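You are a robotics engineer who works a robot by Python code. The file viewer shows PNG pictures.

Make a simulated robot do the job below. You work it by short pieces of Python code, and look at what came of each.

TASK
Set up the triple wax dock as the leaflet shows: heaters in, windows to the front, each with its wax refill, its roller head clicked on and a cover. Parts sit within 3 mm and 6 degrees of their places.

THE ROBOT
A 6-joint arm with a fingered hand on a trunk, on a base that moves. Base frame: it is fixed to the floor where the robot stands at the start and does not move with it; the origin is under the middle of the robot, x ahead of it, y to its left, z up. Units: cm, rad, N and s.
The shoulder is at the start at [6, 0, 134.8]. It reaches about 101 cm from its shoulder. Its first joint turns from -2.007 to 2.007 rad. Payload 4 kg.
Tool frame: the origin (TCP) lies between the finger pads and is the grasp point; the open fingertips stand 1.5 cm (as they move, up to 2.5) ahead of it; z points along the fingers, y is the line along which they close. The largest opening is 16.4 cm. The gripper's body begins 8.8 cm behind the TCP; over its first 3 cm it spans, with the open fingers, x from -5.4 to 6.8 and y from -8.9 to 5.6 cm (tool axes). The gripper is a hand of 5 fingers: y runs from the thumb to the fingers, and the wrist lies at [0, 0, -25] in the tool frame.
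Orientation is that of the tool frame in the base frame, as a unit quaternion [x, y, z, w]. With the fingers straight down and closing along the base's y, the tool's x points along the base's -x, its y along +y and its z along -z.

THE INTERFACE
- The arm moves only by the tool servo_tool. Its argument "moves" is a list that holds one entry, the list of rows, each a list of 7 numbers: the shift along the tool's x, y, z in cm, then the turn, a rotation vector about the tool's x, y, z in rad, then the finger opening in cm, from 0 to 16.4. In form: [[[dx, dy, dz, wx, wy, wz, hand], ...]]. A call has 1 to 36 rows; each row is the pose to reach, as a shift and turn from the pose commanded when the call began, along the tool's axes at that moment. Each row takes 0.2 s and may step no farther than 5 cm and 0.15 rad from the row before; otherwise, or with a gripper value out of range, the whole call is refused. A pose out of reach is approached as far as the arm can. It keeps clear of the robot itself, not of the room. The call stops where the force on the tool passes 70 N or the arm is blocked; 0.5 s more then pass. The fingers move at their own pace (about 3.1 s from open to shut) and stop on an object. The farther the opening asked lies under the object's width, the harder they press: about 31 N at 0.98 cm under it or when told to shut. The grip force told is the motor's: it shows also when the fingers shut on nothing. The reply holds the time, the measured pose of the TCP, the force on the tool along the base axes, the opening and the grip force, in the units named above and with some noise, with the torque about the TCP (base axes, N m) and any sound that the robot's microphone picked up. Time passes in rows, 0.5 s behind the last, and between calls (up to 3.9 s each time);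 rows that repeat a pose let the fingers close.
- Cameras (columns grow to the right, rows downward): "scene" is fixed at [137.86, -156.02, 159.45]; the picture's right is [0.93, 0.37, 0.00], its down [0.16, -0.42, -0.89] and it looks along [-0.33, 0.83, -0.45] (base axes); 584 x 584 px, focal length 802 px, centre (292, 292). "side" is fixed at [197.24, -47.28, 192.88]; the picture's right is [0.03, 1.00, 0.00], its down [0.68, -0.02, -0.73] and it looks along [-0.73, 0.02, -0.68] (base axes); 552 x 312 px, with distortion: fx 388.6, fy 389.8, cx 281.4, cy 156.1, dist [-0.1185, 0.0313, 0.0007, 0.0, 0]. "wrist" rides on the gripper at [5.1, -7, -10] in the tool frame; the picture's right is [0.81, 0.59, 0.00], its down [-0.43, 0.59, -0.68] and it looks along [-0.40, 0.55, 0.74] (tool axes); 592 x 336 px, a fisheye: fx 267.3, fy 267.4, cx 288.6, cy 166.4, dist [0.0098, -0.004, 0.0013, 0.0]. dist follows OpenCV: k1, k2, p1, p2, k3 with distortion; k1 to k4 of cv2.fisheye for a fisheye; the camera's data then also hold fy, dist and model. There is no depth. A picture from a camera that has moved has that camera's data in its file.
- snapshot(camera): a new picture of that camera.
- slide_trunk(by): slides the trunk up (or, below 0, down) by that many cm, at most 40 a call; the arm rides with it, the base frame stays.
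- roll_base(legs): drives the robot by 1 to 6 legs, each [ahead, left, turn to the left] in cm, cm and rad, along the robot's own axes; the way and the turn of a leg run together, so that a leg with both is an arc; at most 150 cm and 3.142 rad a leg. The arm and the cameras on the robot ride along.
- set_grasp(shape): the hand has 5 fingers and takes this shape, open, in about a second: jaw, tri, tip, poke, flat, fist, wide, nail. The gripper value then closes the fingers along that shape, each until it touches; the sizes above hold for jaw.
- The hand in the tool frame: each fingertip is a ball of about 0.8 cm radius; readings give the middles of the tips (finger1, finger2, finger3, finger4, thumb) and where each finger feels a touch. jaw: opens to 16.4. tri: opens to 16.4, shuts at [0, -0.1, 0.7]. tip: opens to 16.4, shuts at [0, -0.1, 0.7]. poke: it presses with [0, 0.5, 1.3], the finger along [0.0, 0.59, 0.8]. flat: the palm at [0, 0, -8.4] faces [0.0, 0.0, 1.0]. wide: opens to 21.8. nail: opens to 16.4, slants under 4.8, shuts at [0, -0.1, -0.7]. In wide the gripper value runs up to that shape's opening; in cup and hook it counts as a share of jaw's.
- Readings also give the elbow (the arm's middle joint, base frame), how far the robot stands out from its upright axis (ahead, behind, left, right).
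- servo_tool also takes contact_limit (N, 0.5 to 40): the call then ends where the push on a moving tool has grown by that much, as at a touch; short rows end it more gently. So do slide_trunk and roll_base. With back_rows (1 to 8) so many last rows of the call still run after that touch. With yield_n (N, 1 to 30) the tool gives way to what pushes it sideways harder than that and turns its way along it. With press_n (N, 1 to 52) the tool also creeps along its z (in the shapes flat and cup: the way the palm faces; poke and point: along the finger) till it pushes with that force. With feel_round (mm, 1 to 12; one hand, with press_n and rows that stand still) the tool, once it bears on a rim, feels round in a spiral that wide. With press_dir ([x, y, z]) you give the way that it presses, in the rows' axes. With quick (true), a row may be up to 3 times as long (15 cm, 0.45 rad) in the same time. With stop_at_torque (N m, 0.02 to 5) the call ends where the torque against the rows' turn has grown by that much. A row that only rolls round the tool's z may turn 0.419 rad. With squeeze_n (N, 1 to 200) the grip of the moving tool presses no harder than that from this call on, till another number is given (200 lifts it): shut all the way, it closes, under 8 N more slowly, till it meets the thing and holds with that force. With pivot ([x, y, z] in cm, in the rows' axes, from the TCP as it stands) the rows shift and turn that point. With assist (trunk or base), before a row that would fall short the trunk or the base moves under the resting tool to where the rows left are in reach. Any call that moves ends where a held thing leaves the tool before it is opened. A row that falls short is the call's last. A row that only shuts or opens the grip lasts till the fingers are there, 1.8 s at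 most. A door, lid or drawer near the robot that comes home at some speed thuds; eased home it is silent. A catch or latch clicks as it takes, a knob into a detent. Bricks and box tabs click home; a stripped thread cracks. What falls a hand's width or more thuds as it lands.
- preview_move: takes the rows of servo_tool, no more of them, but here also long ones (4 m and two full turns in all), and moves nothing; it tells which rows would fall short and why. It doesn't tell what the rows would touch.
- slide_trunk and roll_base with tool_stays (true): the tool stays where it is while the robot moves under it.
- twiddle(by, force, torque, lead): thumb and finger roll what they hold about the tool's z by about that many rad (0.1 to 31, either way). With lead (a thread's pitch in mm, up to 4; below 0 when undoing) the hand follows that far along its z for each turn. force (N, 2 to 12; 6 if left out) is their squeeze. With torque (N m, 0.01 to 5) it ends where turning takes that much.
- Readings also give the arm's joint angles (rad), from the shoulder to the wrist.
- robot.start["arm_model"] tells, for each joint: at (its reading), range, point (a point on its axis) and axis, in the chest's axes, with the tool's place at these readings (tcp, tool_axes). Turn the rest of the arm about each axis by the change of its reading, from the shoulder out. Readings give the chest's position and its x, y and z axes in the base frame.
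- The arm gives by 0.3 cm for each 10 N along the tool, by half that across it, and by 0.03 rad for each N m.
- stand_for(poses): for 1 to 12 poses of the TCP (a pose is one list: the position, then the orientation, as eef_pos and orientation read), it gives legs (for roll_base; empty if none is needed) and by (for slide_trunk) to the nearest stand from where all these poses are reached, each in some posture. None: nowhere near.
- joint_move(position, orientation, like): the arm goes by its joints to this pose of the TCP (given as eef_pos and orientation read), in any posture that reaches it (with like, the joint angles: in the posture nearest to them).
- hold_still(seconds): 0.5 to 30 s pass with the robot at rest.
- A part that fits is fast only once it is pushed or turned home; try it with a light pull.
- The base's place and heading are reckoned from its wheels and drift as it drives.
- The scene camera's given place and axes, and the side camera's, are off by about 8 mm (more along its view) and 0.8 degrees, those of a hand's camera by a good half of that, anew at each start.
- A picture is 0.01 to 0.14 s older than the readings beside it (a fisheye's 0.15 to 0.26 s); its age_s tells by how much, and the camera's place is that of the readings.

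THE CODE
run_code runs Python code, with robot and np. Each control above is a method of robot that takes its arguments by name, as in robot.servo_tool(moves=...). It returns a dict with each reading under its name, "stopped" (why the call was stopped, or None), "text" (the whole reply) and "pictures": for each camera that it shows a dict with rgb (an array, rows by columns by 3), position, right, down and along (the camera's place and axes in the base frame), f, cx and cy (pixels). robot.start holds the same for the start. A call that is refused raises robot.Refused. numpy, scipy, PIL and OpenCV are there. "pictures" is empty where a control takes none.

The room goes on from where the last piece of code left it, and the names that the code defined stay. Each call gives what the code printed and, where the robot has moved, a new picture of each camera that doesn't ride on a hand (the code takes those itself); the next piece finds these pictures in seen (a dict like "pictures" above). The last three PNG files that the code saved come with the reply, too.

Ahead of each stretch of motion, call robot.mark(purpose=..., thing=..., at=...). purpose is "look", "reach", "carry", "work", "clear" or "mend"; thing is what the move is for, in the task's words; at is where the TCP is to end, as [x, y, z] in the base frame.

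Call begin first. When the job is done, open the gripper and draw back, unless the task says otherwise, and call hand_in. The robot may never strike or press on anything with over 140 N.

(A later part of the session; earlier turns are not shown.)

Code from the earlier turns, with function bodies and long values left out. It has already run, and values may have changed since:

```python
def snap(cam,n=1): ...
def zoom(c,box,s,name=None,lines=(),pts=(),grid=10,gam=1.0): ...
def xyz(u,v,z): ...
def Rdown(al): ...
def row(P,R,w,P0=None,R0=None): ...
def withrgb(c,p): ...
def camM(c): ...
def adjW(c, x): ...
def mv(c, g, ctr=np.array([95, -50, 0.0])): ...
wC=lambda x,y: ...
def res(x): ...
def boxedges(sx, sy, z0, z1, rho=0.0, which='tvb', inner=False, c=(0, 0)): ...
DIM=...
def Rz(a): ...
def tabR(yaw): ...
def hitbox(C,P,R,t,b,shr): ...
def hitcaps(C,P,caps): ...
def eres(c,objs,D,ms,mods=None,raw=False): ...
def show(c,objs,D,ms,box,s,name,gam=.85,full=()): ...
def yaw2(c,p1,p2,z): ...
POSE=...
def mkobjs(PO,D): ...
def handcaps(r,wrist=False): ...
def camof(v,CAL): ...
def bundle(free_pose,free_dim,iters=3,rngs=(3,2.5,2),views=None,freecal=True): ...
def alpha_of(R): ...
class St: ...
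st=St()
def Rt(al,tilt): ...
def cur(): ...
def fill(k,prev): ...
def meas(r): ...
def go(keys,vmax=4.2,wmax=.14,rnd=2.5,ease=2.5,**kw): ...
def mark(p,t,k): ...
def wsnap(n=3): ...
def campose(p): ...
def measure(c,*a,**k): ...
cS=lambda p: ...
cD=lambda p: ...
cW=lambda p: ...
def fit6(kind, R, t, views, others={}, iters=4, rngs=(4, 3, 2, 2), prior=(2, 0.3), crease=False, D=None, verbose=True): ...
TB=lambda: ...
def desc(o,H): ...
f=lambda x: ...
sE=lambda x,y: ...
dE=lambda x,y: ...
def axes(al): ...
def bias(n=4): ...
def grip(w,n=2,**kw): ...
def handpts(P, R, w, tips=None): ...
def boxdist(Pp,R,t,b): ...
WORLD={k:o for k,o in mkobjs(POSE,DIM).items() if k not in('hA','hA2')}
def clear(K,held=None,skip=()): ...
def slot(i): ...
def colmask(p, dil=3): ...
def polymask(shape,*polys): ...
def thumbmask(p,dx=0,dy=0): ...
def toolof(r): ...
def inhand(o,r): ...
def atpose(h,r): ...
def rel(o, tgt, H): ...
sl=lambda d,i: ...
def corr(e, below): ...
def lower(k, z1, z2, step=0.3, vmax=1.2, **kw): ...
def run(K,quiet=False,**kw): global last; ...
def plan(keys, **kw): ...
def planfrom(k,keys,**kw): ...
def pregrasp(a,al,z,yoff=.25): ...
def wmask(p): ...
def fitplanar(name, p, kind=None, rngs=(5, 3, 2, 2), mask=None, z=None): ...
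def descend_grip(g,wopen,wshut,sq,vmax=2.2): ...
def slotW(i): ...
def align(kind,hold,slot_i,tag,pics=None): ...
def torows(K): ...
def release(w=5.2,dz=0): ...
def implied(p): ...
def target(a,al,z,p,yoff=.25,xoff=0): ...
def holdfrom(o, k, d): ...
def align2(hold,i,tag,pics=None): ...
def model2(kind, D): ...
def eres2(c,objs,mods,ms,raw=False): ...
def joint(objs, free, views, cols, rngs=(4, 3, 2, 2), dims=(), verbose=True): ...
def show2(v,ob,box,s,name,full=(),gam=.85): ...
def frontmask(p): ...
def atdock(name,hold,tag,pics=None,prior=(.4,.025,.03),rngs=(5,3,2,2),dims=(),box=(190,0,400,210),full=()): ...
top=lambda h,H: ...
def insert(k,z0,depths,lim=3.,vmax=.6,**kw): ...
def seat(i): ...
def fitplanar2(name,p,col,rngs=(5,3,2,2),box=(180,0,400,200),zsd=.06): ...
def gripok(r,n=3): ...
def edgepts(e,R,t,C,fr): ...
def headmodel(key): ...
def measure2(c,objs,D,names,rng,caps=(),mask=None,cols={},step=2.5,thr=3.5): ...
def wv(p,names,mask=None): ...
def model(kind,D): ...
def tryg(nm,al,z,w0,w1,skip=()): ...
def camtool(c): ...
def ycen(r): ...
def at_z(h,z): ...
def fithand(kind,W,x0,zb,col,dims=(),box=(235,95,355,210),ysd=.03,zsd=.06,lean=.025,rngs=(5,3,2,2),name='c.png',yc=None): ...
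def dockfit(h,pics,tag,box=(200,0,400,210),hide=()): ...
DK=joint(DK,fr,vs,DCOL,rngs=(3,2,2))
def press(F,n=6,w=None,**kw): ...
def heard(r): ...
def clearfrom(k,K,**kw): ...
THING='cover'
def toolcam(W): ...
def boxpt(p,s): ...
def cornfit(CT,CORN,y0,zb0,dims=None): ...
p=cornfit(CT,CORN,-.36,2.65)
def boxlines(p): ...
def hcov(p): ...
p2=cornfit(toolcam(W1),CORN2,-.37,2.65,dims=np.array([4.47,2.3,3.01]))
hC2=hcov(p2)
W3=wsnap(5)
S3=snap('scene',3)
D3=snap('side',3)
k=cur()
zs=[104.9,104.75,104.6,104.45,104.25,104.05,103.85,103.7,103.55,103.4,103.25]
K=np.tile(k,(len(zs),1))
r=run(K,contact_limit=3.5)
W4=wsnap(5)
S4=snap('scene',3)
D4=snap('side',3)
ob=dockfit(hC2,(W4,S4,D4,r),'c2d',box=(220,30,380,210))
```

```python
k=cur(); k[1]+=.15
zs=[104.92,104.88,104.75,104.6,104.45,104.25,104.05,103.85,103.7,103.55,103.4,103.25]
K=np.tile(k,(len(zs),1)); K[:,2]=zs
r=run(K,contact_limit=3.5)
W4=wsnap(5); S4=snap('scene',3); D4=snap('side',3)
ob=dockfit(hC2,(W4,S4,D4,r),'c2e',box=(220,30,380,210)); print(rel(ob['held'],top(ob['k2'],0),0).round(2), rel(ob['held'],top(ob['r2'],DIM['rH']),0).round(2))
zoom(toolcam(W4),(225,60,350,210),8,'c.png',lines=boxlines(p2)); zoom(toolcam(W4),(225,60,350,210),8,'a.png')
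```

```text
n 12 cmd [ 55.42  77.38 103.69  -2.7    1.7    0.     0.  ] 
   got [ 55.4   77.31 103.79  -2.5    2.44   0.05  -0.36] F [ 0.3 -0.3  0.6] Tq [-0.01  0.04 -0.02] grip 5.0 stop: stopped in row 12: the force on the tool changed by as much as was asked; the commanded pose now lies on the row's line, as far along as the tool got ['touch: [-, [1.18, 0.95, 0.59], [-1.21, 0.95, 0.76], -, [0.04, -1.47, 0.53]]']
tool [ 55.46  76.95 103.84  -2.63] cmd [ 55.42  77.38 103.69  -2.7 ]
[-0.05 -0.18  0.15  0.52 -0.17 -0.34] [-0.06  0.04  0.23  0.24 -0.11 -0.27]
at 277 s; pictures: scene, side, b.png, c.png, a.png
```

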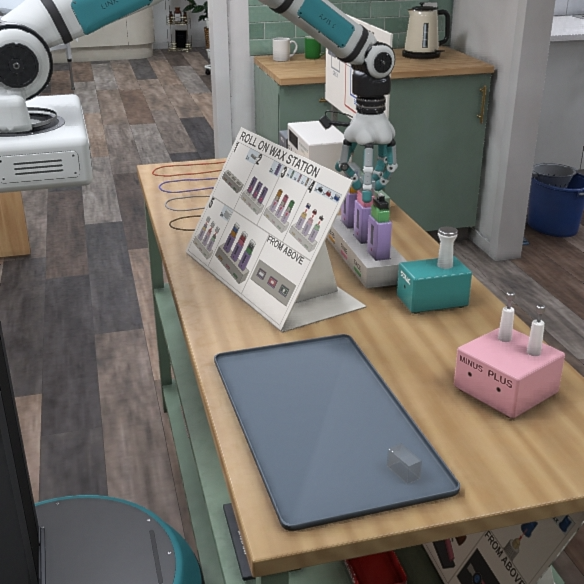

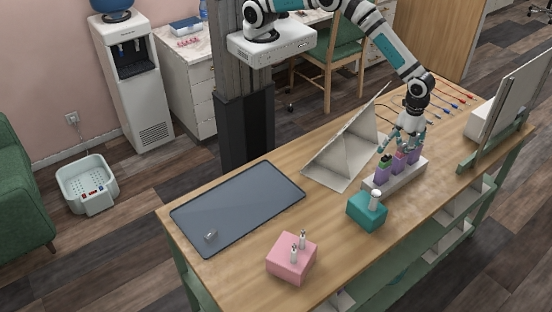

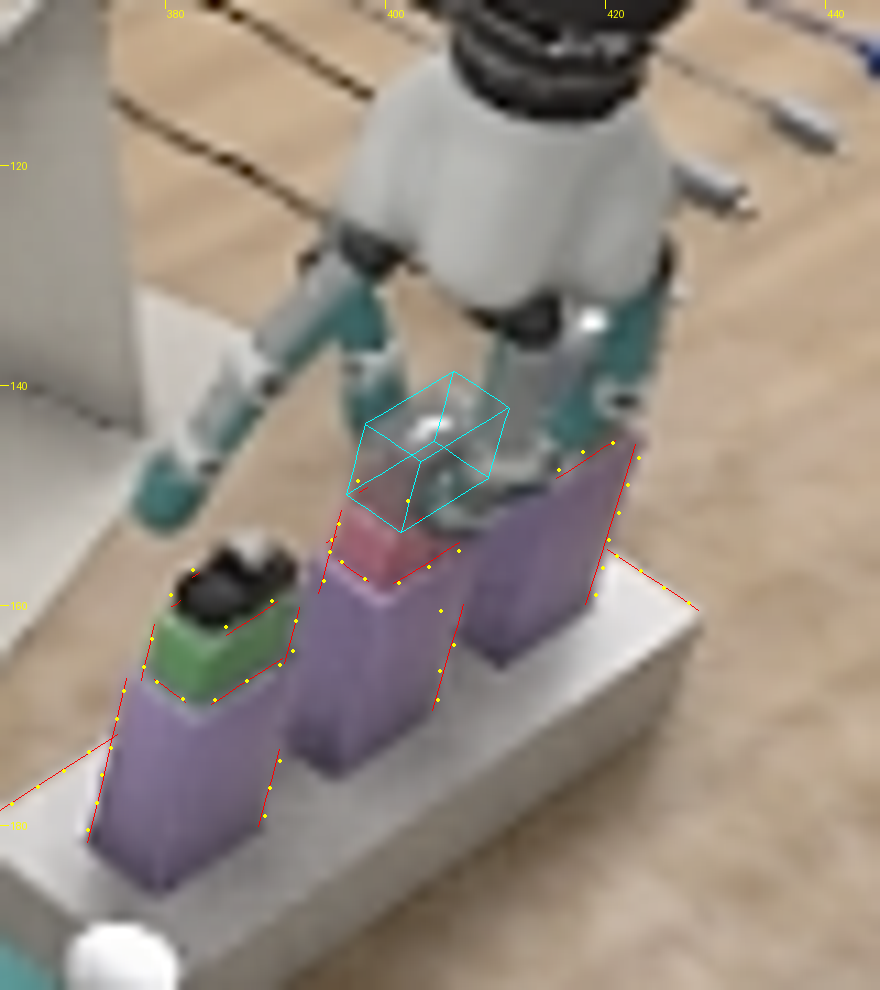

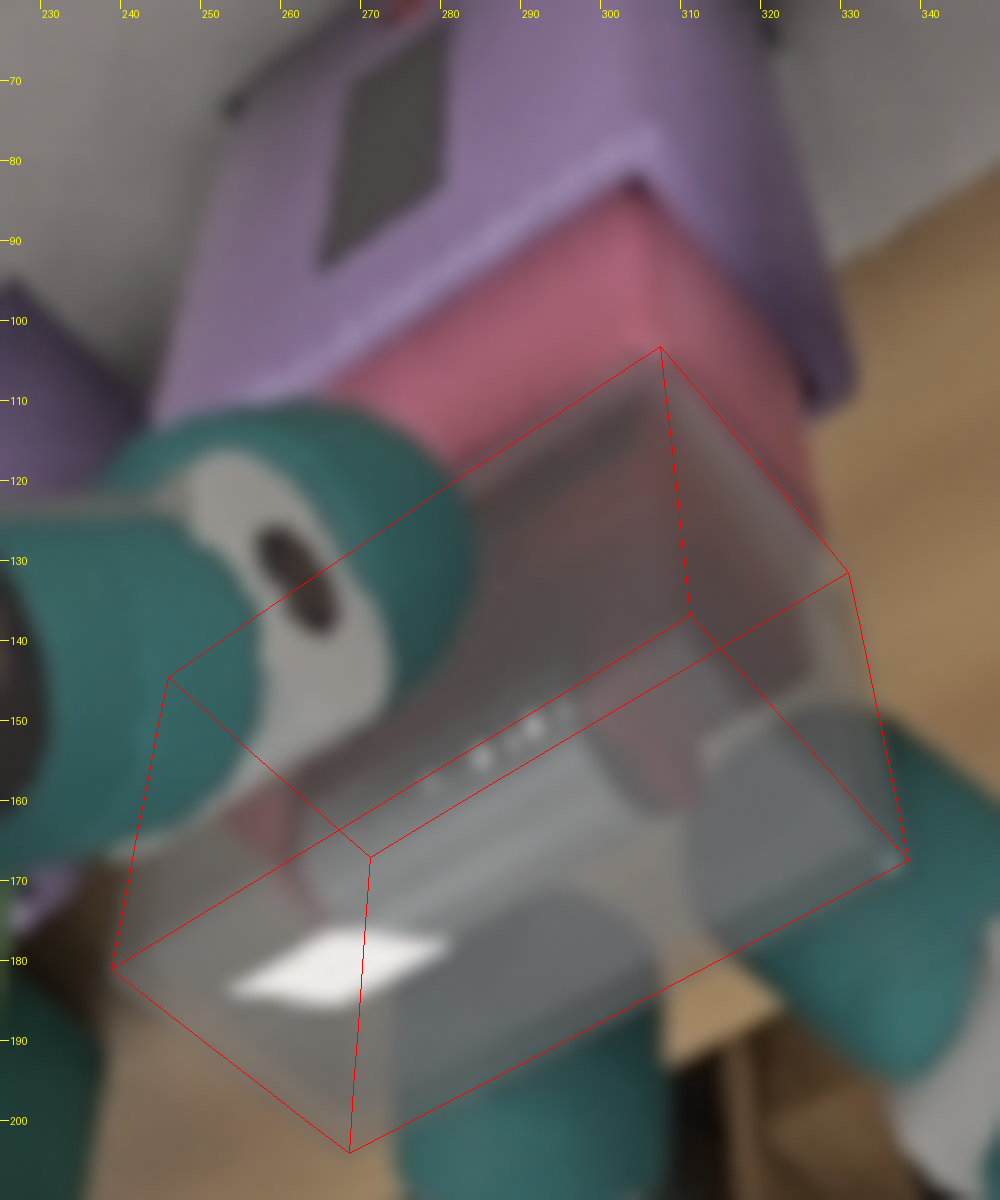

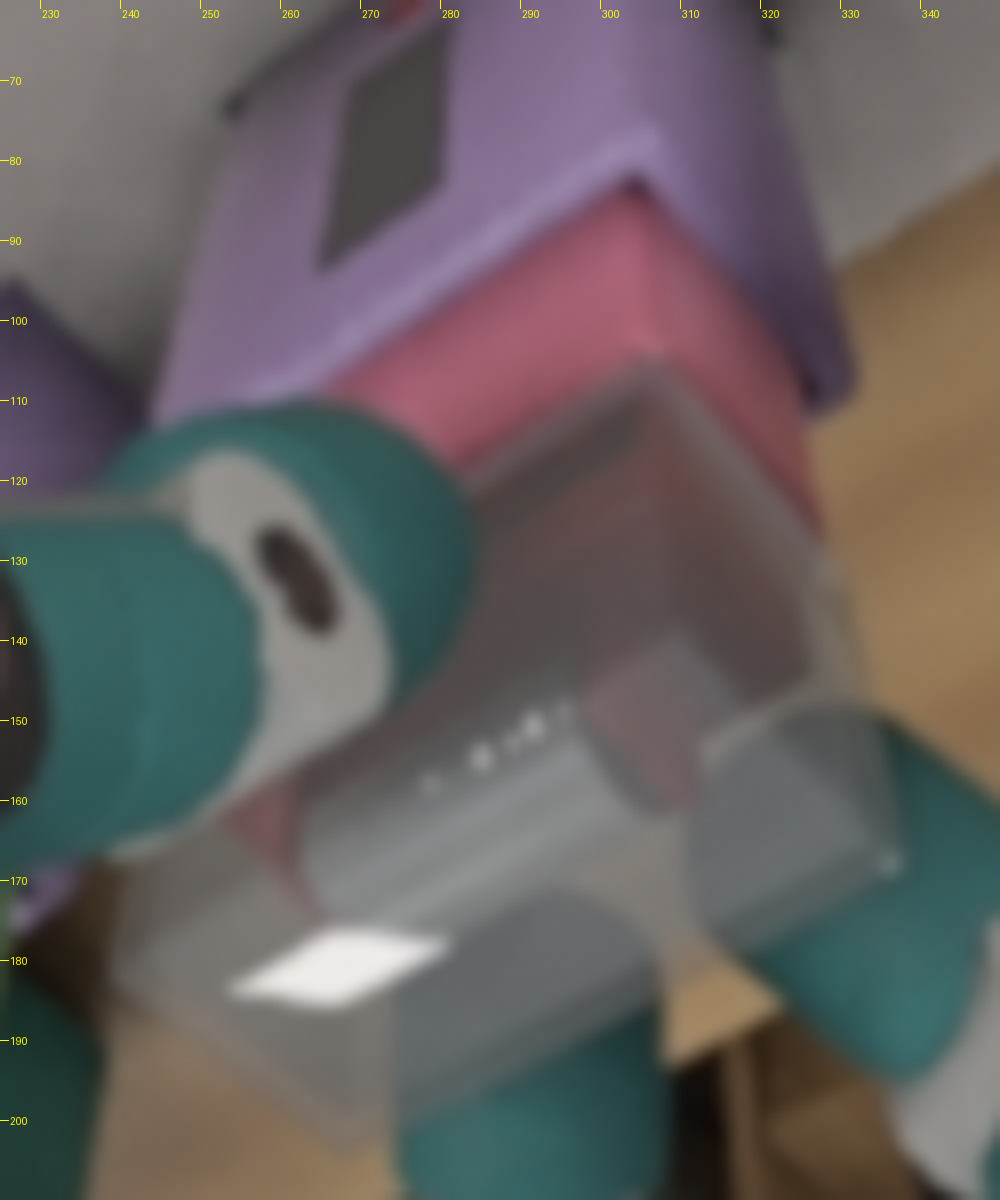

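```python
k=cur(); mark('work',THING,(k[0],k[1],103.6))
r=press(12,5,w=1.3,squeeze_n=9)
W4=wsnap(5); S4=snap('scene',3); D4=snap('side',3)
ob=dockfit(hC2,(W4,S4,D4,r),'c2f',box=(220,30,380,210)); print(rel(ob['held'],top(ob['r2'],DIM['rH']),0).round(2))
zoom(toolcam(W4),(225,60,350,210),8,'a.png')
```

```text
n 5 cmd [ 55.42  77.38 103.03  -2.7    1.3    0.     0.  ] 
   got [ 55.34  77.25 103.49  -2.5    2.43   0.15  -0.31] F [ 1.   0.1 12. ] Tq [-0.03  0.05  0.05] grip 9.1 stop: None ['mean force: [-0.66, -1.03, 12.1]', 'touch: [-, [1.07, 0.85, 0.61], [-1.07, 0.98, 0.57], -, [-0.04, -1.51, 0.59]]']
['force: [0.7, -0.7, 12.0]', 'mean force: [-0.66, -1.03, 12.1]', 'width: 2.43', 'finger_force: 9.1', 'fingertips: [[9.48, -3.07, 0.3], [1.19, 1.46, 0.61], [-1.09, 1.48, 0.68], [-8.98, -2.93, 0.4], [0.05, -2.0, 0.63]]', 'touch: [-, [1.07, 0.85, 0.61], [-1.07, 0.98, 0.57], -, [-0.04, -1.51, 0.59]]']
tool [ 55.5   77.02 103.61  -2.71] cmd [ 55.42  77.38 103.03  -2.7 ]
[-0.03  0.11  0.01  0.19 -0.08 -0.14]
at 279 s; pictures: scene, side, b.png, a.png
```

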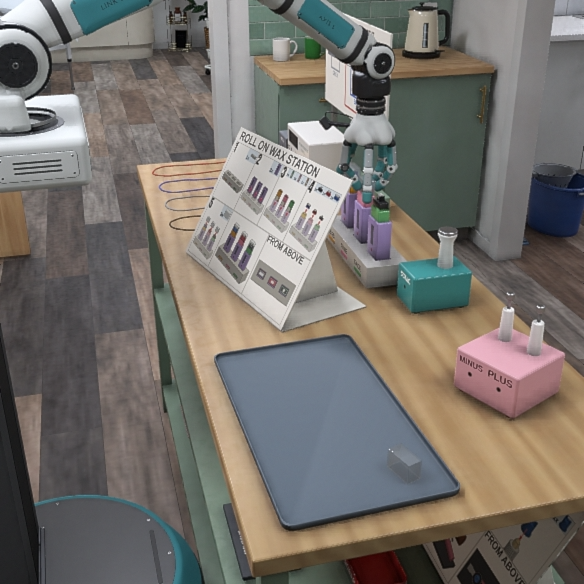

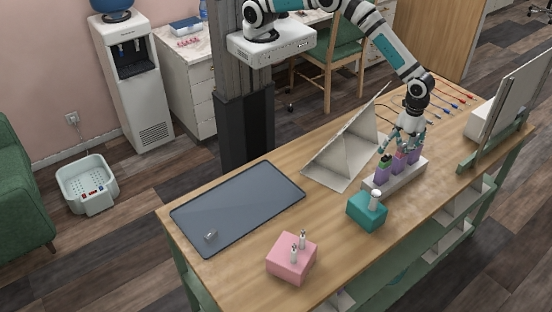

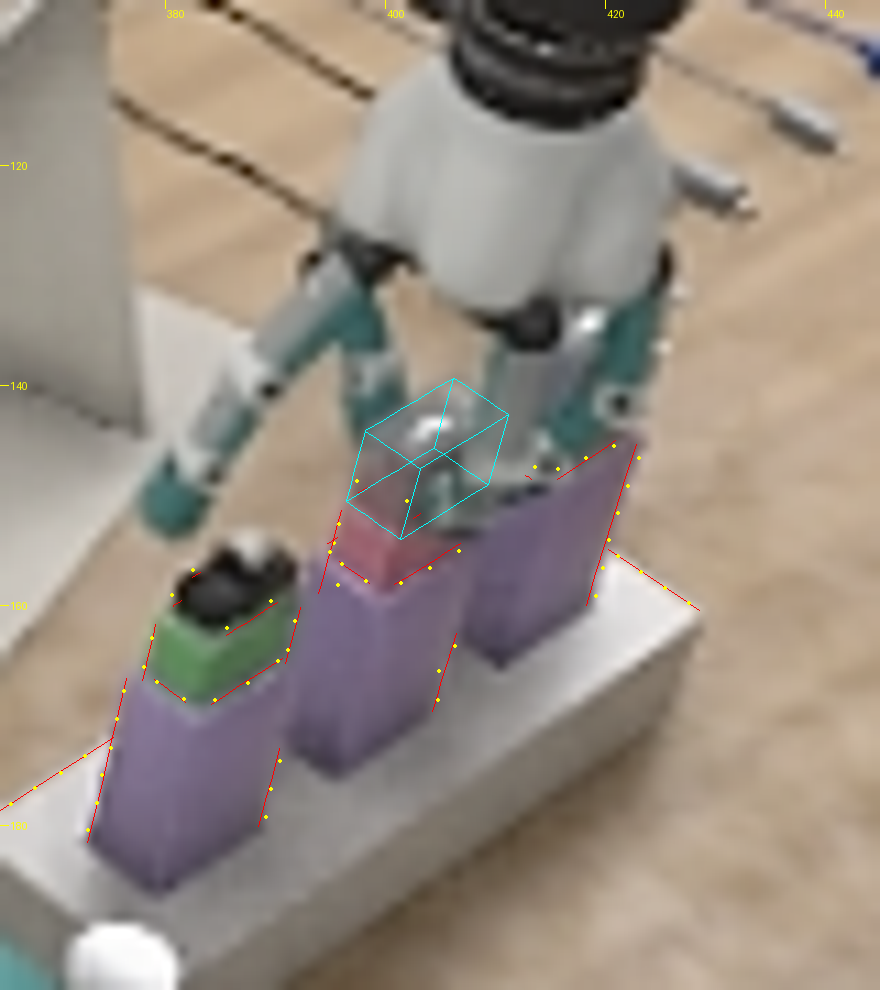

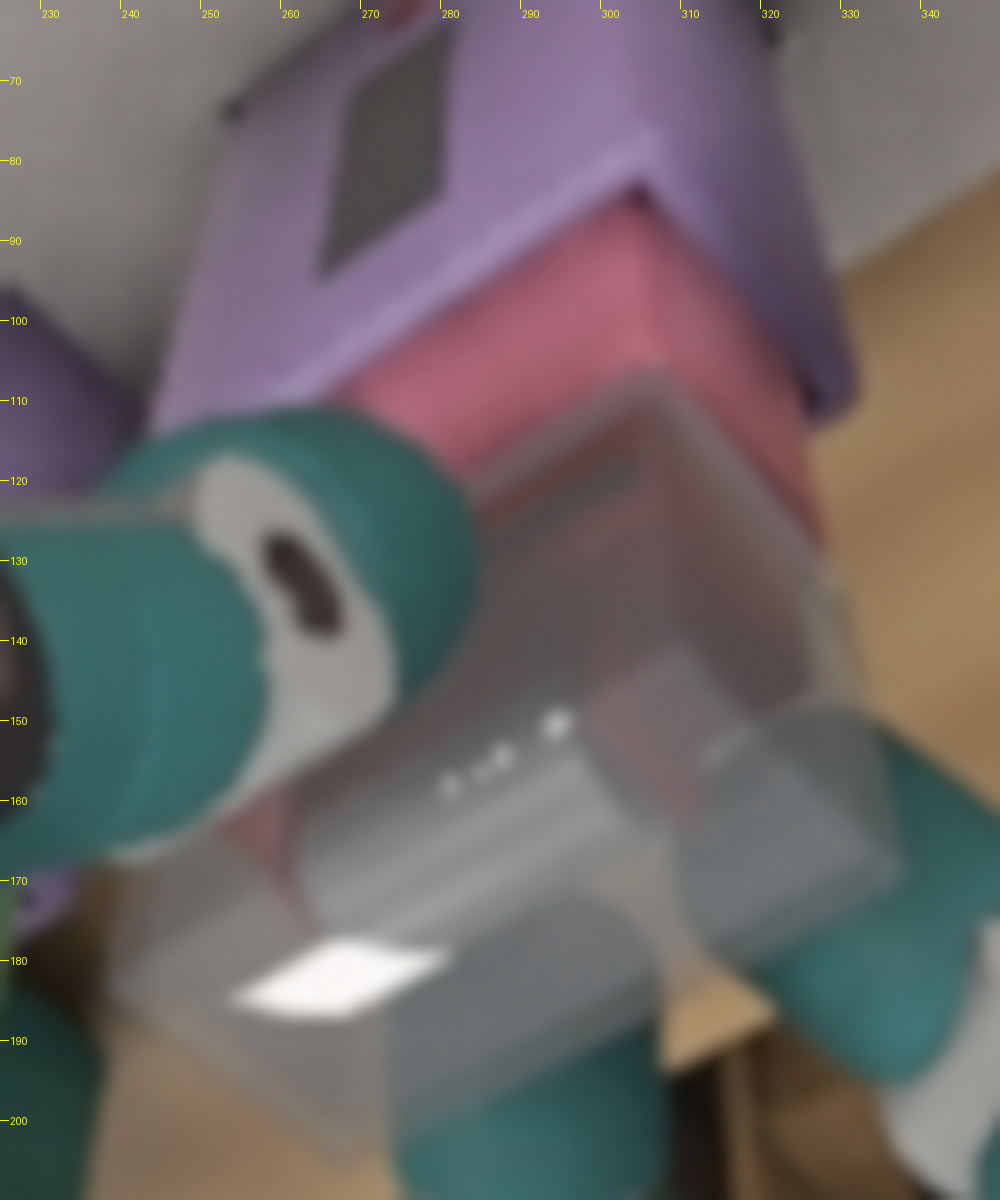

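```python
k=cur(); st.P=xyz(k[0],k[1],k[2]-.28); k=cur(); ka=k.copy(); ka[2]+=.68; kb=ka.copy(); kb[4]=4.0
for Dd in (WORLD,DK):
    o=top(Dd['r2'],DIM['rH']); Dd['c2']=('cover',o[1],o[2])
g=pregrasp(POSE['cov2'],17.3,95.5,.17); g[1]+=.15
keys=[[k[0],k[1],110.5,-2.7,4,0,0],[63,77.3,114.8,0,4,0,0],[72,77.3,116,0,4.0,0,0],[88,75,116,5,4.0,0,0],[117,62,108,15,4.0,0,0],[g[0],g[1],99.5,17.3,4.0,0,0],np.r_[g,4.0,0,0]]
K=planfrom(kb,keys); print(len(K)); clearfrom(kb,K,skip=('k2','r2','h2','c2'))
mark('clear',THING,(k[0],k[1],110))
r=run([ka,ka,kb],squeeze_n=5); print(r['fingertips'],r.get('touch'))
assert r['width']>3.6
Wr=wsnap(4); zoom(toolcam(Wr),(225,60,350,210),7,'c.png')
pv=robot.preview_move(moves=[torows(K)])['text']; print(pv.split('\n')[0]); assert pv.startswith('every')
mark('reach',THING,(g[0],g[1],88.8))
r=run(np.vstack([K,K[-1],K[-1]]))
W=wsnap(5)
a=fitplanar2('cov2',W,None,box=(200,20,380,180)); print(a)
print('implied-cmd',(meas(implied(W))-cur())[:4].round(2),'meas-cmd',(meas(r)-cur())[:4].round(2))
print(r['joint angles'])
```

```text
24
clearance {('hand', 'r1'): (2.3, [55.0, 77.0, 103.0]), ('hand', 'r1+'): (2.1, [55.0, 77.0, 103.0]), ('hand', 'r3'): (2.9, [55.0, 77.0, 103.0]), ('hand', 'r3+'): (2.8, [55.0, 77.0, 103.0]), ('hand', 'k1'): (1.4, [55.0, 77.0, 103.0]), ('hand', 'k1+'): (1.0, [55.0, 77.0, 103.0]), ('hand', 'k3'): (2.2, [55.0, 77.0, 103.0]), ('hand', 'k3+'): (2.1, [55.0, 77.0, 103.0]), ('hand', 'c1'): (0.3, [55.0, 77.0, 103.0])}
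n 3 cmd [ 55.42  77.38 103.43  -2.7    4.     0.     0.  ] 
   got [ 55.32  77.23 103.54  -2.5    4.19   0.1   -0.21] F [ 0.2  0.2 -0.3] Tq [ 0.02 -0.01  0.  ] grip 0.0 stop: None ['mean force: [0.07, -0.14, 0.99]']
[[11.27, -3.59, -1.01], [1.58, 2.24, 0.59], [-1.62, 2.33, 0.59], [-11.22, -3.61, -1.01], [-0.01, -2.8, 0.68]] None
every row is in reach
n 26 cmd [124.89  58.54  95.5   17.3    4.     0.     0.  ] 
   got [124.8   58.47  95.69  17.09   4.2   -0.07   0.09] F [-0.8 -0.1 -0.1] Tq [-0.03  0.03  0.  ] grip 0.0 stop: None ['mean force: [0.19, -0.11, -0.15]']
res [(56, 0.95)]
  cov2 bottom [125.38  58.07  86.1 ]   yaw 20.43 lean(u,v) [0.01 0.01] sd [0.01 0.03 0.06] [0.  0.  0.7]
shift [ 0.38 -0.04 -0.08]
[125.382  58.073  20.428  86.103]
implied-cmd [-0.31 -0.11  0.24 -0.06] meas-cmd [-0.09 -0.07  0.19 -0.21]
[0.873, 1.388, 0.0, 0.698, 0.002, 1.058, -1.155]
at 287 s; pictures: scene, side, c.png, a.png
```

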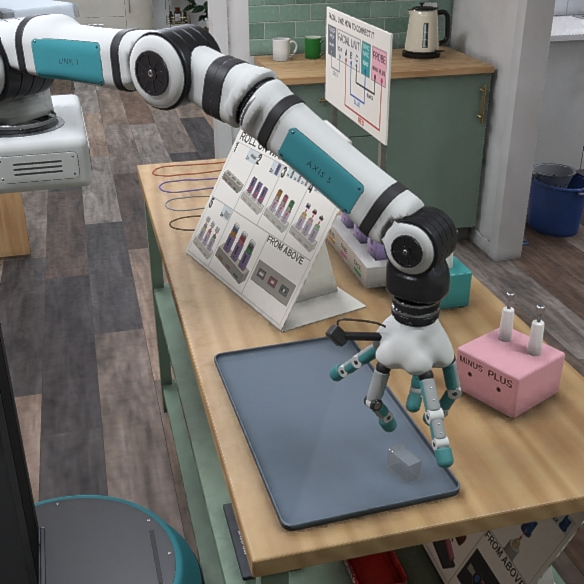

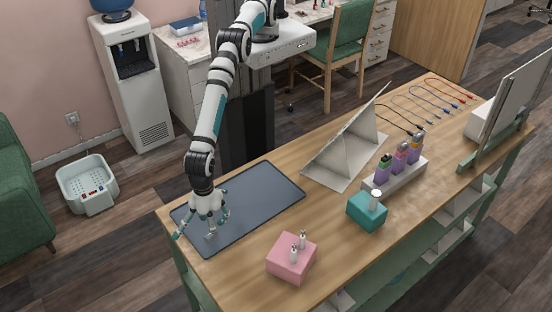

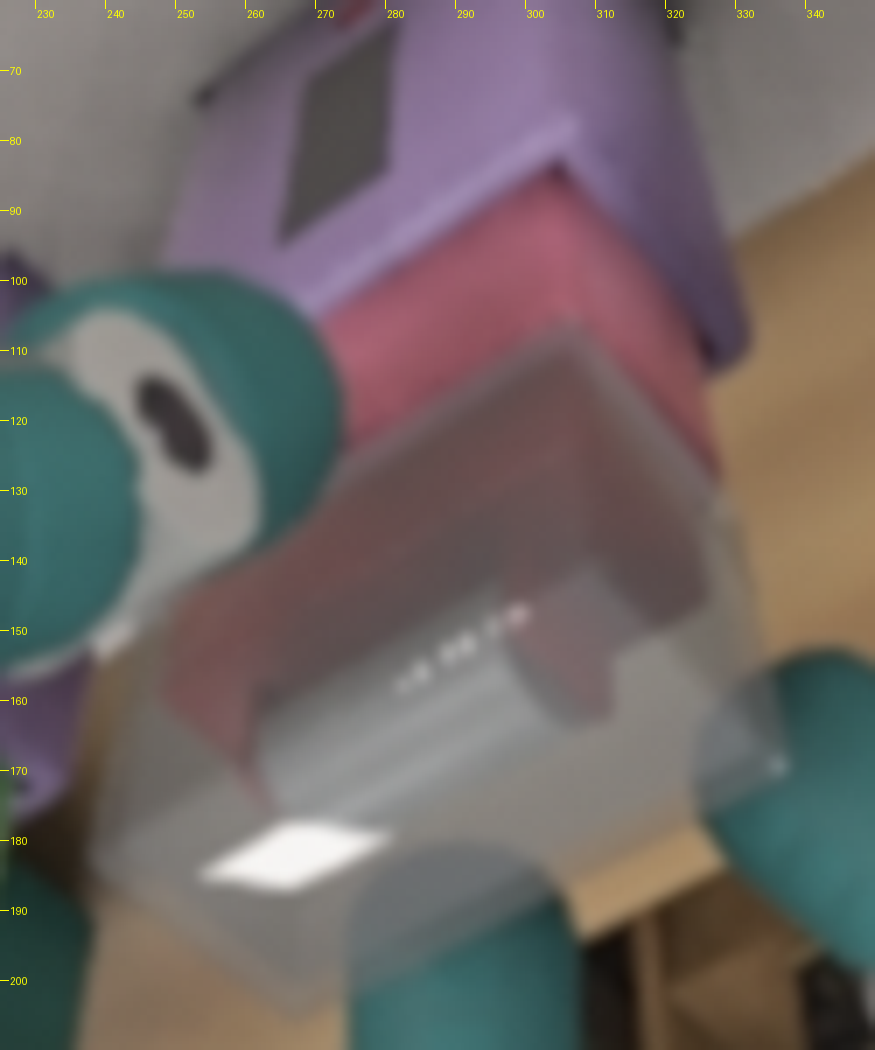

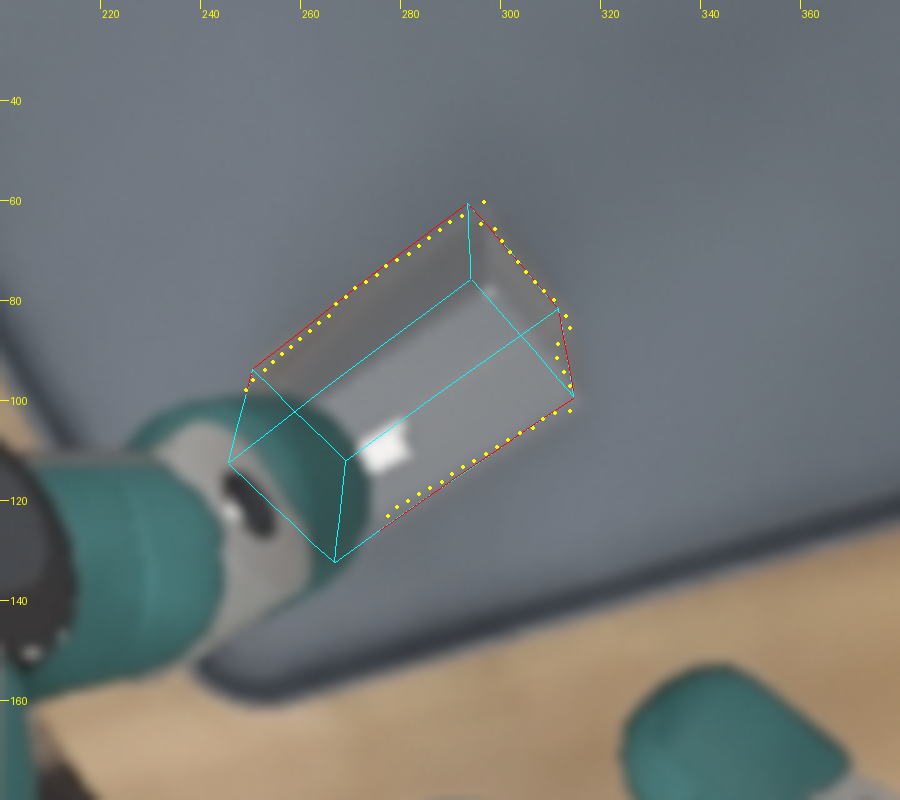

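```python
g,d=target(a,19.6,88.9,W,yoff=.28,xoff=.08); print(g)
print(robot.preview_move(moves=[torows(np.array([np.r_[g,4,0,0]]))])['text'].split('\n')[0])
mark('reach',THING,g)
r=descend_grip(g,4.0,1.7,5)
print(gripok(r), r['fingertips'], r.get('touch'))
W1=wsnap(6); print(ycen(W1['read']))
zoom(toolcam(W1),(230,95,345,210),9,'a.png',lines=boxlines(p)); zoom(toolcam(W1),(230,95,345,210),10,'b.png',gam=1.2)
```

```text
implied-cmd [-0.31 -0.11  0.24 -0.06 -4.   -0.17  0.09]
[125.528  58.424  88.658  19.662]
every row is in reach
n 9 cmd [125.53  58.42  88.66  19.66   1.7    0.     0.  ] 
   got [125.58  58.29  88.96  19.52   2.73  -0.14   0.18] F [ 0.2 -0.   0. ] Tq [ 0.02 -0.    0.  ] grip 5.2 stop: None ['mean force: [-0.12, -0.09, 0.12]', 'touch: [-, [1.1, 1.09, 0.58], [-1.14, 1.0, 0.57], -, [-0.02, -1.42, 0.58]]']
True [[10.18, -3.3, -0.15], [1.07, 1.64, 0.64], [-1.17, 1.47, 0.5], [-10.03, -3.25, -0.02], [0.06, -1.98, 0.44]] [None, [1.1, 1.09, 0.58], [-1.14, 1.0, 0.57], None, [-0.02, -1.42, 0.58]]
(np.float64(-0.21250000000000002), -0.1875, np.float64(3.535))
at 290 s; pictures: scene, side, a.png, b.png
```

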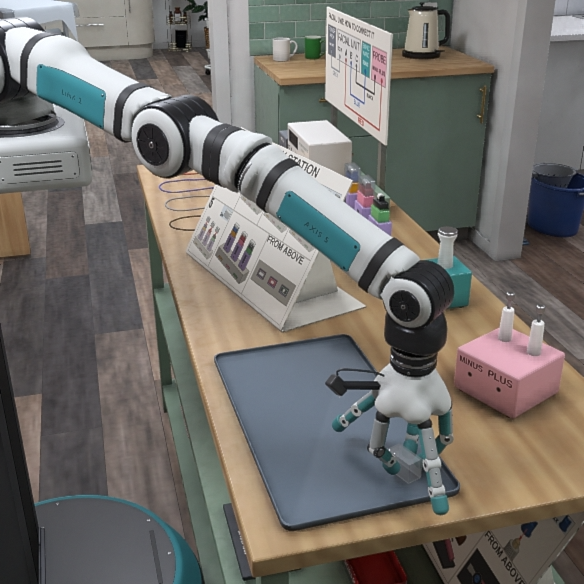

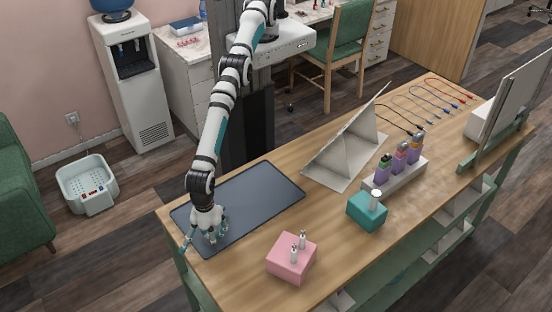

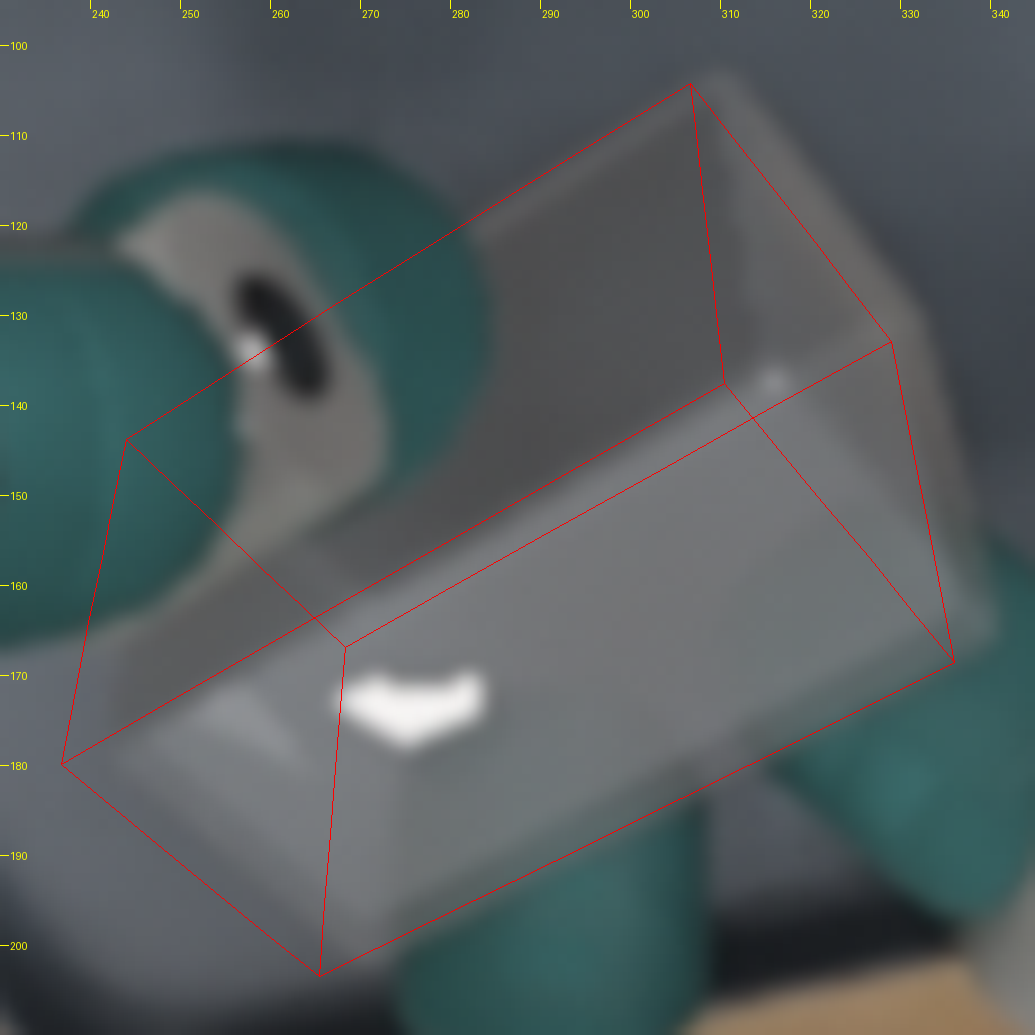

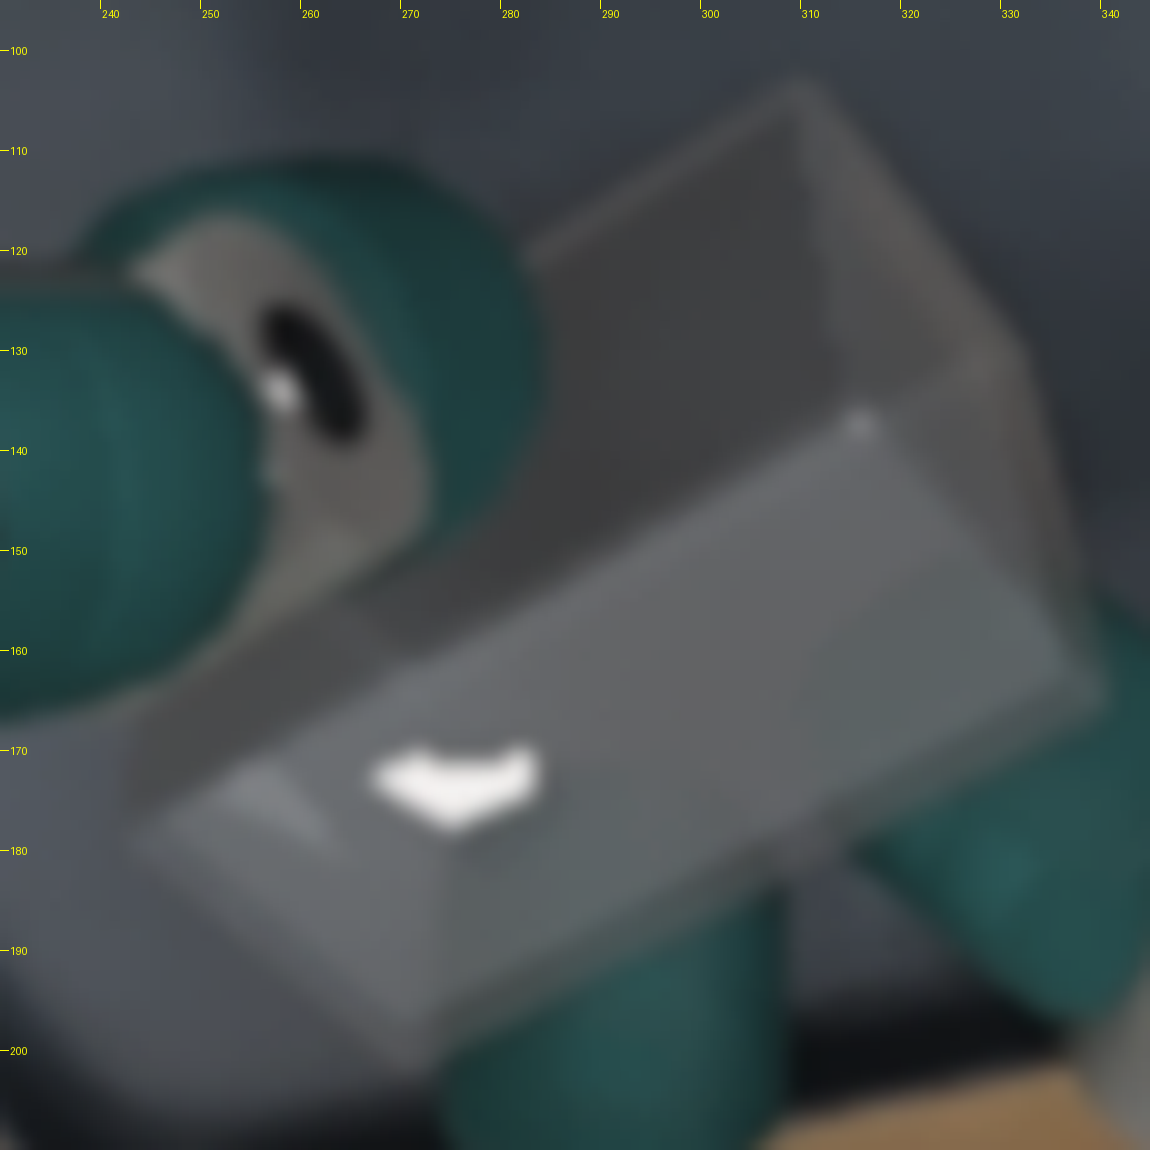

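```python
CORN3=[((1,-1,0),(310.7,102)),((1,1,0),(333,129.8)),((1,1,1),(341.2,166.2)),((-1,1,1),(270.5,203)),((-1,-1,1),(241.5,179.3)),((1,-1,1),(315.8,135.8))]
p3=cornfit(toolcam(W1),CORN3,-.36,2.65,dims=np.array([4.47,2.3,3.01])); hC3=hcov(p3)
k=cur(); w=k[4]; al=-.6+np.degrees(p3[8])
hov=np.array([64.52+p3[0],77.35,106.8,al,w,0,0]); print(hov)
keys=[[k[0]-.3,k[1],95,k[3],w,0,0],[115,62,108,15,w,0,0],[88,74,117,4,w,0,0],[74,77.3,116.8,al,w,0,0],[hov[0],hov[1],112,al,w,0,0],hov]
K=plan(keys); low=np.tile(hov,(5,1)); low[:,2]=[106.3,105.8,105.4,105.25,105.25]; K=np.vstack([K,low]); print(len(K)); clear(K,held=(4.5,2.3,-.4,2.7),skip=('cov2','k3'))
pv=robot.preview_move(moves=[torows(K[:36])])['text']; print(pv.split('\n')[0])
assert len(K)<=36 and pv.startswith('every')
mark('carry',THING,(hov[0],hov[1],103.7))
r=run(K); print(gripok(r)); WORLD.pop('cov2')
W2=wsnap(5); S2=snap('scene',3); D2=snap('side',3)
ob=dockfit(hC3,(W2,S2,D2,r),'c3',box=(220,30,380,210)); print(rel(ob['held'],top(ob['k3'],0),0).round(2), rel(ob['held'],top(ob['r3'],DIM['rH']),0).round(2))
```

```text
[ 0.03 -0.35  2.63  4.47  2.3   3.01] [ 0.4 -0.1 -1.2] res [-0.2 -0.1  0.4  0.8  0.4  0.1 -0.  -0.4 -0.2  0.1 -0.4 -0.4  0.2 -0.2  0.7 -0.1 -0.  -0.2  0.1]
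[ 64.555  77.35  106.8    -1.789   1.7     0.      0.   ]
28
clearance {('hand', 'c2'): (0.6, [65.0, 77.0, 105.0]), ('part', 'r3+'): (1.1, [65.0, 77.0, 105.0]), ('hand', 'k2+'): (1.4, [65.0, 77.0, 105.0]), ('part', 'r3'): (1.7, [65.0, 77.0, 105.0]), ('hand', 'r3+'): (2.0, [65.0, 77.0, 105.0]), ('hand', 'k2'): (2.2, [65.0, 77.0, 105.0]), ('hand', 'r3'): (2.7, [65.0, 77.0, 105.0]), ('hand', 'r2+'): (2.8, [65.0, 77.0, 105.0]), ('hand', 'r2'): (3.3, [65.0, 77.0, 105.0])}
every row is in reach
n 28 cmd [ 64.55  77.35 105.25  -1.79   1.7    0.     0.  ] 
   got [ 64.55  77.33 105.44  -2.09   2.68  -0.21  -0.1 ] F [-0.5  0.6 -0.3] Tq [ 0.02 -0.02  0.04] grip 4.6 stop: None ['touch: [-, [1.1, 1.03, 0.57], [-1.25, 0.96, 0.58], -, [0.01, -1.44, 0.6]]']
True
tool [ 64.61  77.   105.26  -2.07] cmd [ 64.55  77.35 105.25  -1.79]
[ 0.01  0.11  1.58 -0.93 -0.15  0.27] [-0.03  0.19  1.6  -0.54 -0.12  0.35]
at 296 s; pictures: scene, side, a.png, b.png
```

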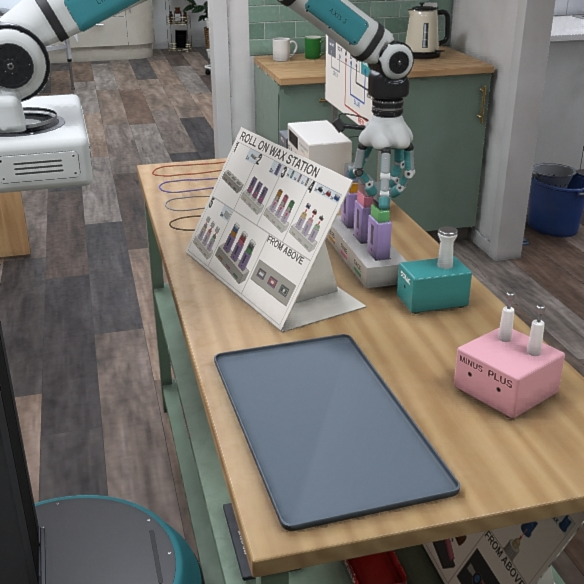

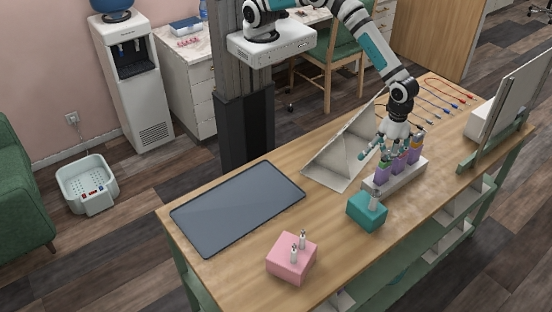

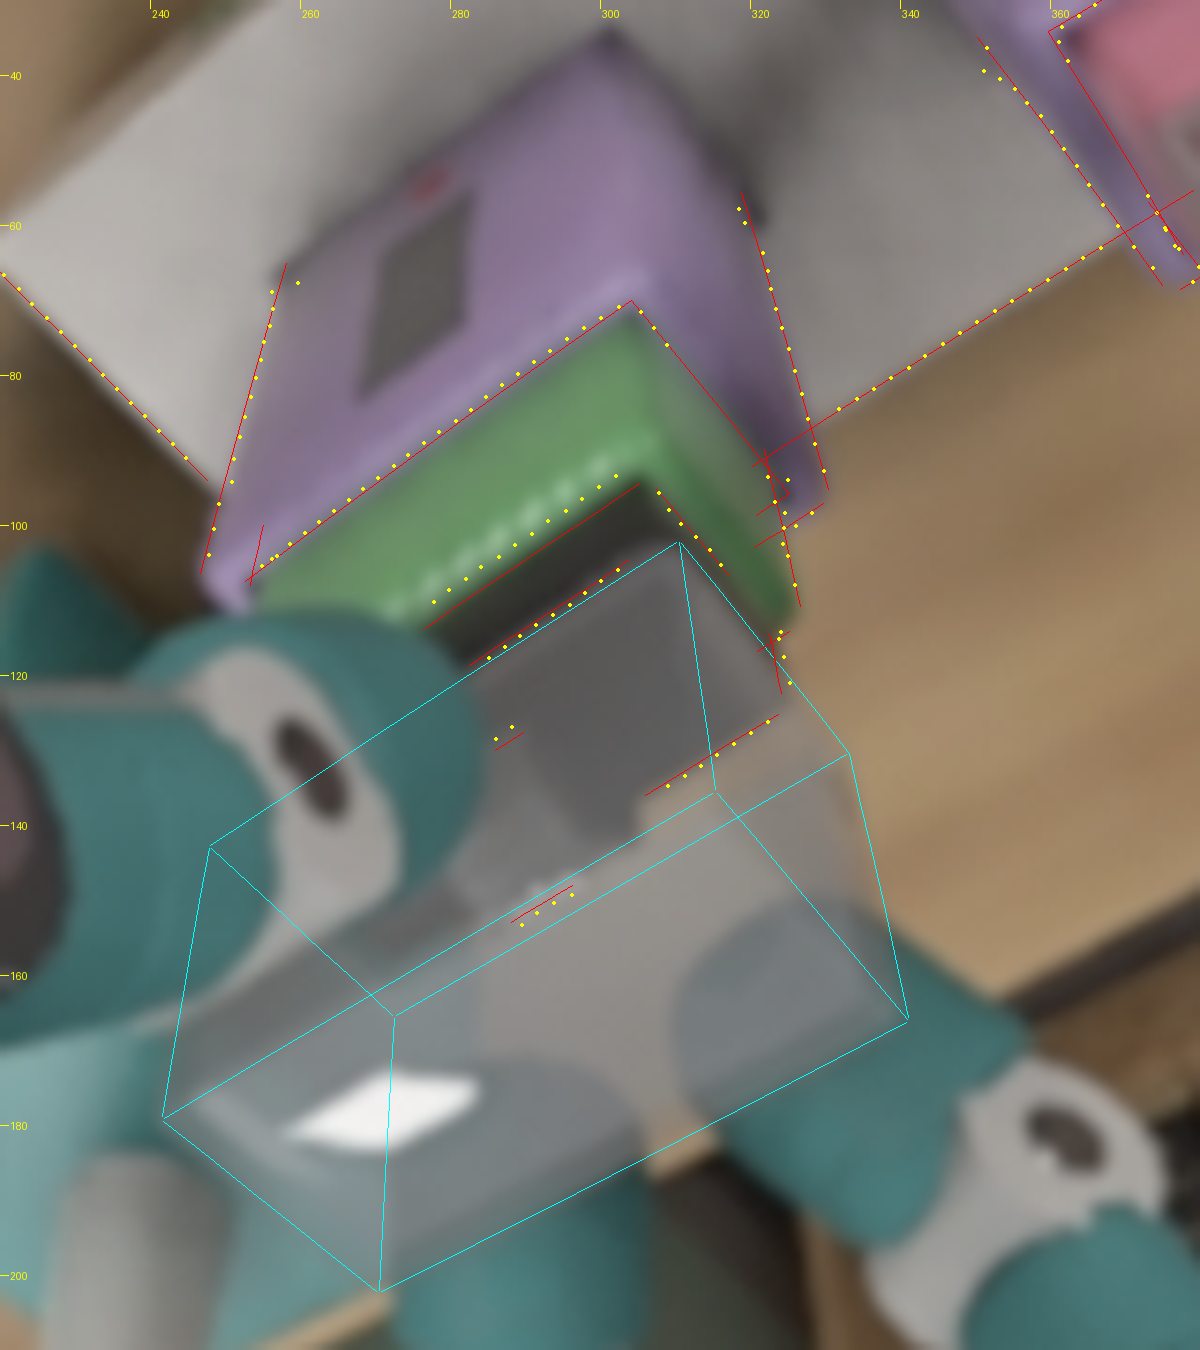

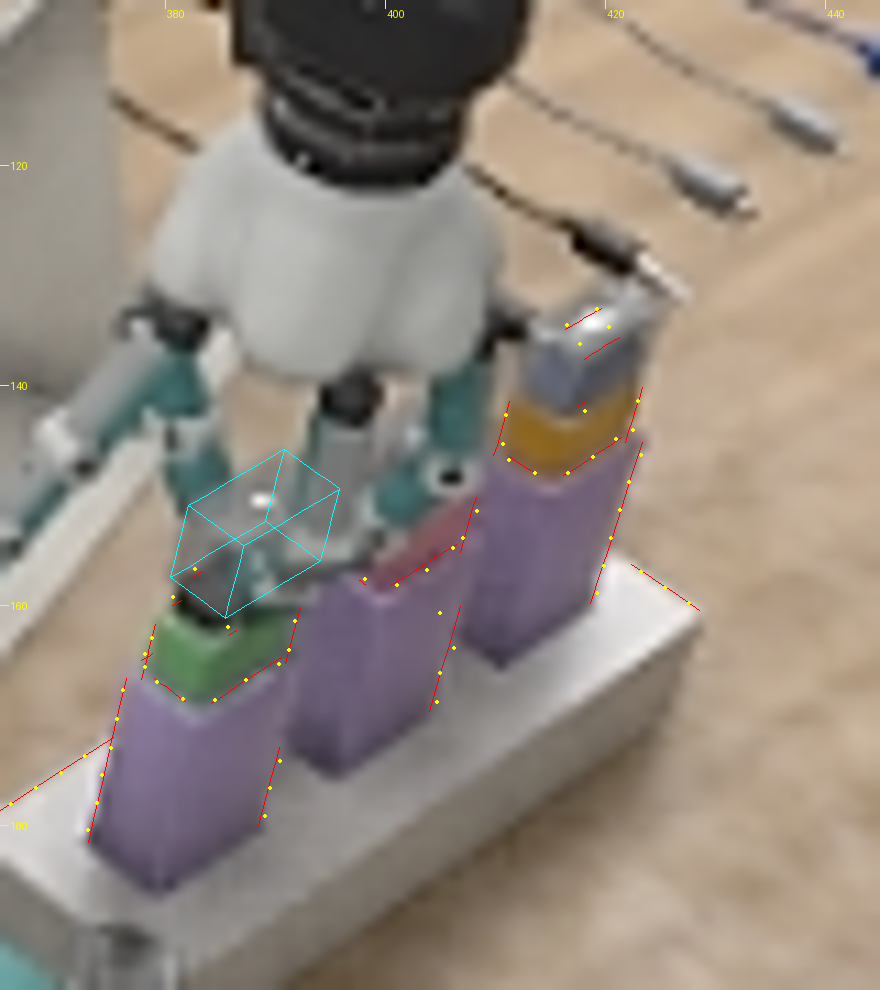

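```python
k=cur(); k[1]-=.05; k[3]+=.6
zs=[105.1,104.92,104.75,104.6,104.45,104.25,104.05,103.85,103.7,103.55,103.4,103.25]
K=np.tile(k,(len(zs),1)); K[:,2]=zs
r=run(K,contact_limit=3.5)
W4=wsnap(5); S4=snap('scene',3); D4=snap('side',3)
ob=dockfit(hC3,(W4,S4,D4,r),'c3b',box=(220,30,380,210)); print(rel(ob['held'],top(ob['k3'],0),0).round(2), rel(ob['held'],top(ob['r3'],DIM['rH']),0).round(2))
zoom(toolcam(W4),(225,60,350,210),8,'c.png',lines=boxlines(p3)); zoom(toolcam(W4),(225,60,350,210),8,'a.png'); print(r['fingertips'])
```

```text
n 12 cmd [ 64.55  77.3  104.94  -1.19   1.7    0.     0.  ] 
   got [ 64.48  77.32 105.04  -1.17   2.74  -0.26  -0.25] F [-0.3 -0.3  0.1] Tq [ 0.02  0.04 -0.02] grip 4.8 stop: stopped in row 5: the force on the tool changed by as much as was asked; the commanded pose now lies on the row's line, as far along as the tool got ['touch: [-, [1.09, 1.02, 0.63], [-1.22, 1.04, 0.57], -, [0.02, -1.43, 0.53]]']
tool [ 64.66  76.98 105.12  -1.27] cmd [ 64.55  77.3  104.94  -1.19]
[ 0.02  0.06  1.48 -0.09 -0.16  0.79] [ 0.    0.13  1.55 -0.47 -0.15  0.85]
[[9.67, -3.22, 0.22], [1.22, 1.48, 0.66], [-1.12, 1.52, 0.54], [-10.23, -3.23, -0.19], [0.01, -1.98, 0.56]]
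at 298 s; pictures: scene, side, b.png, c.png, a.png
```

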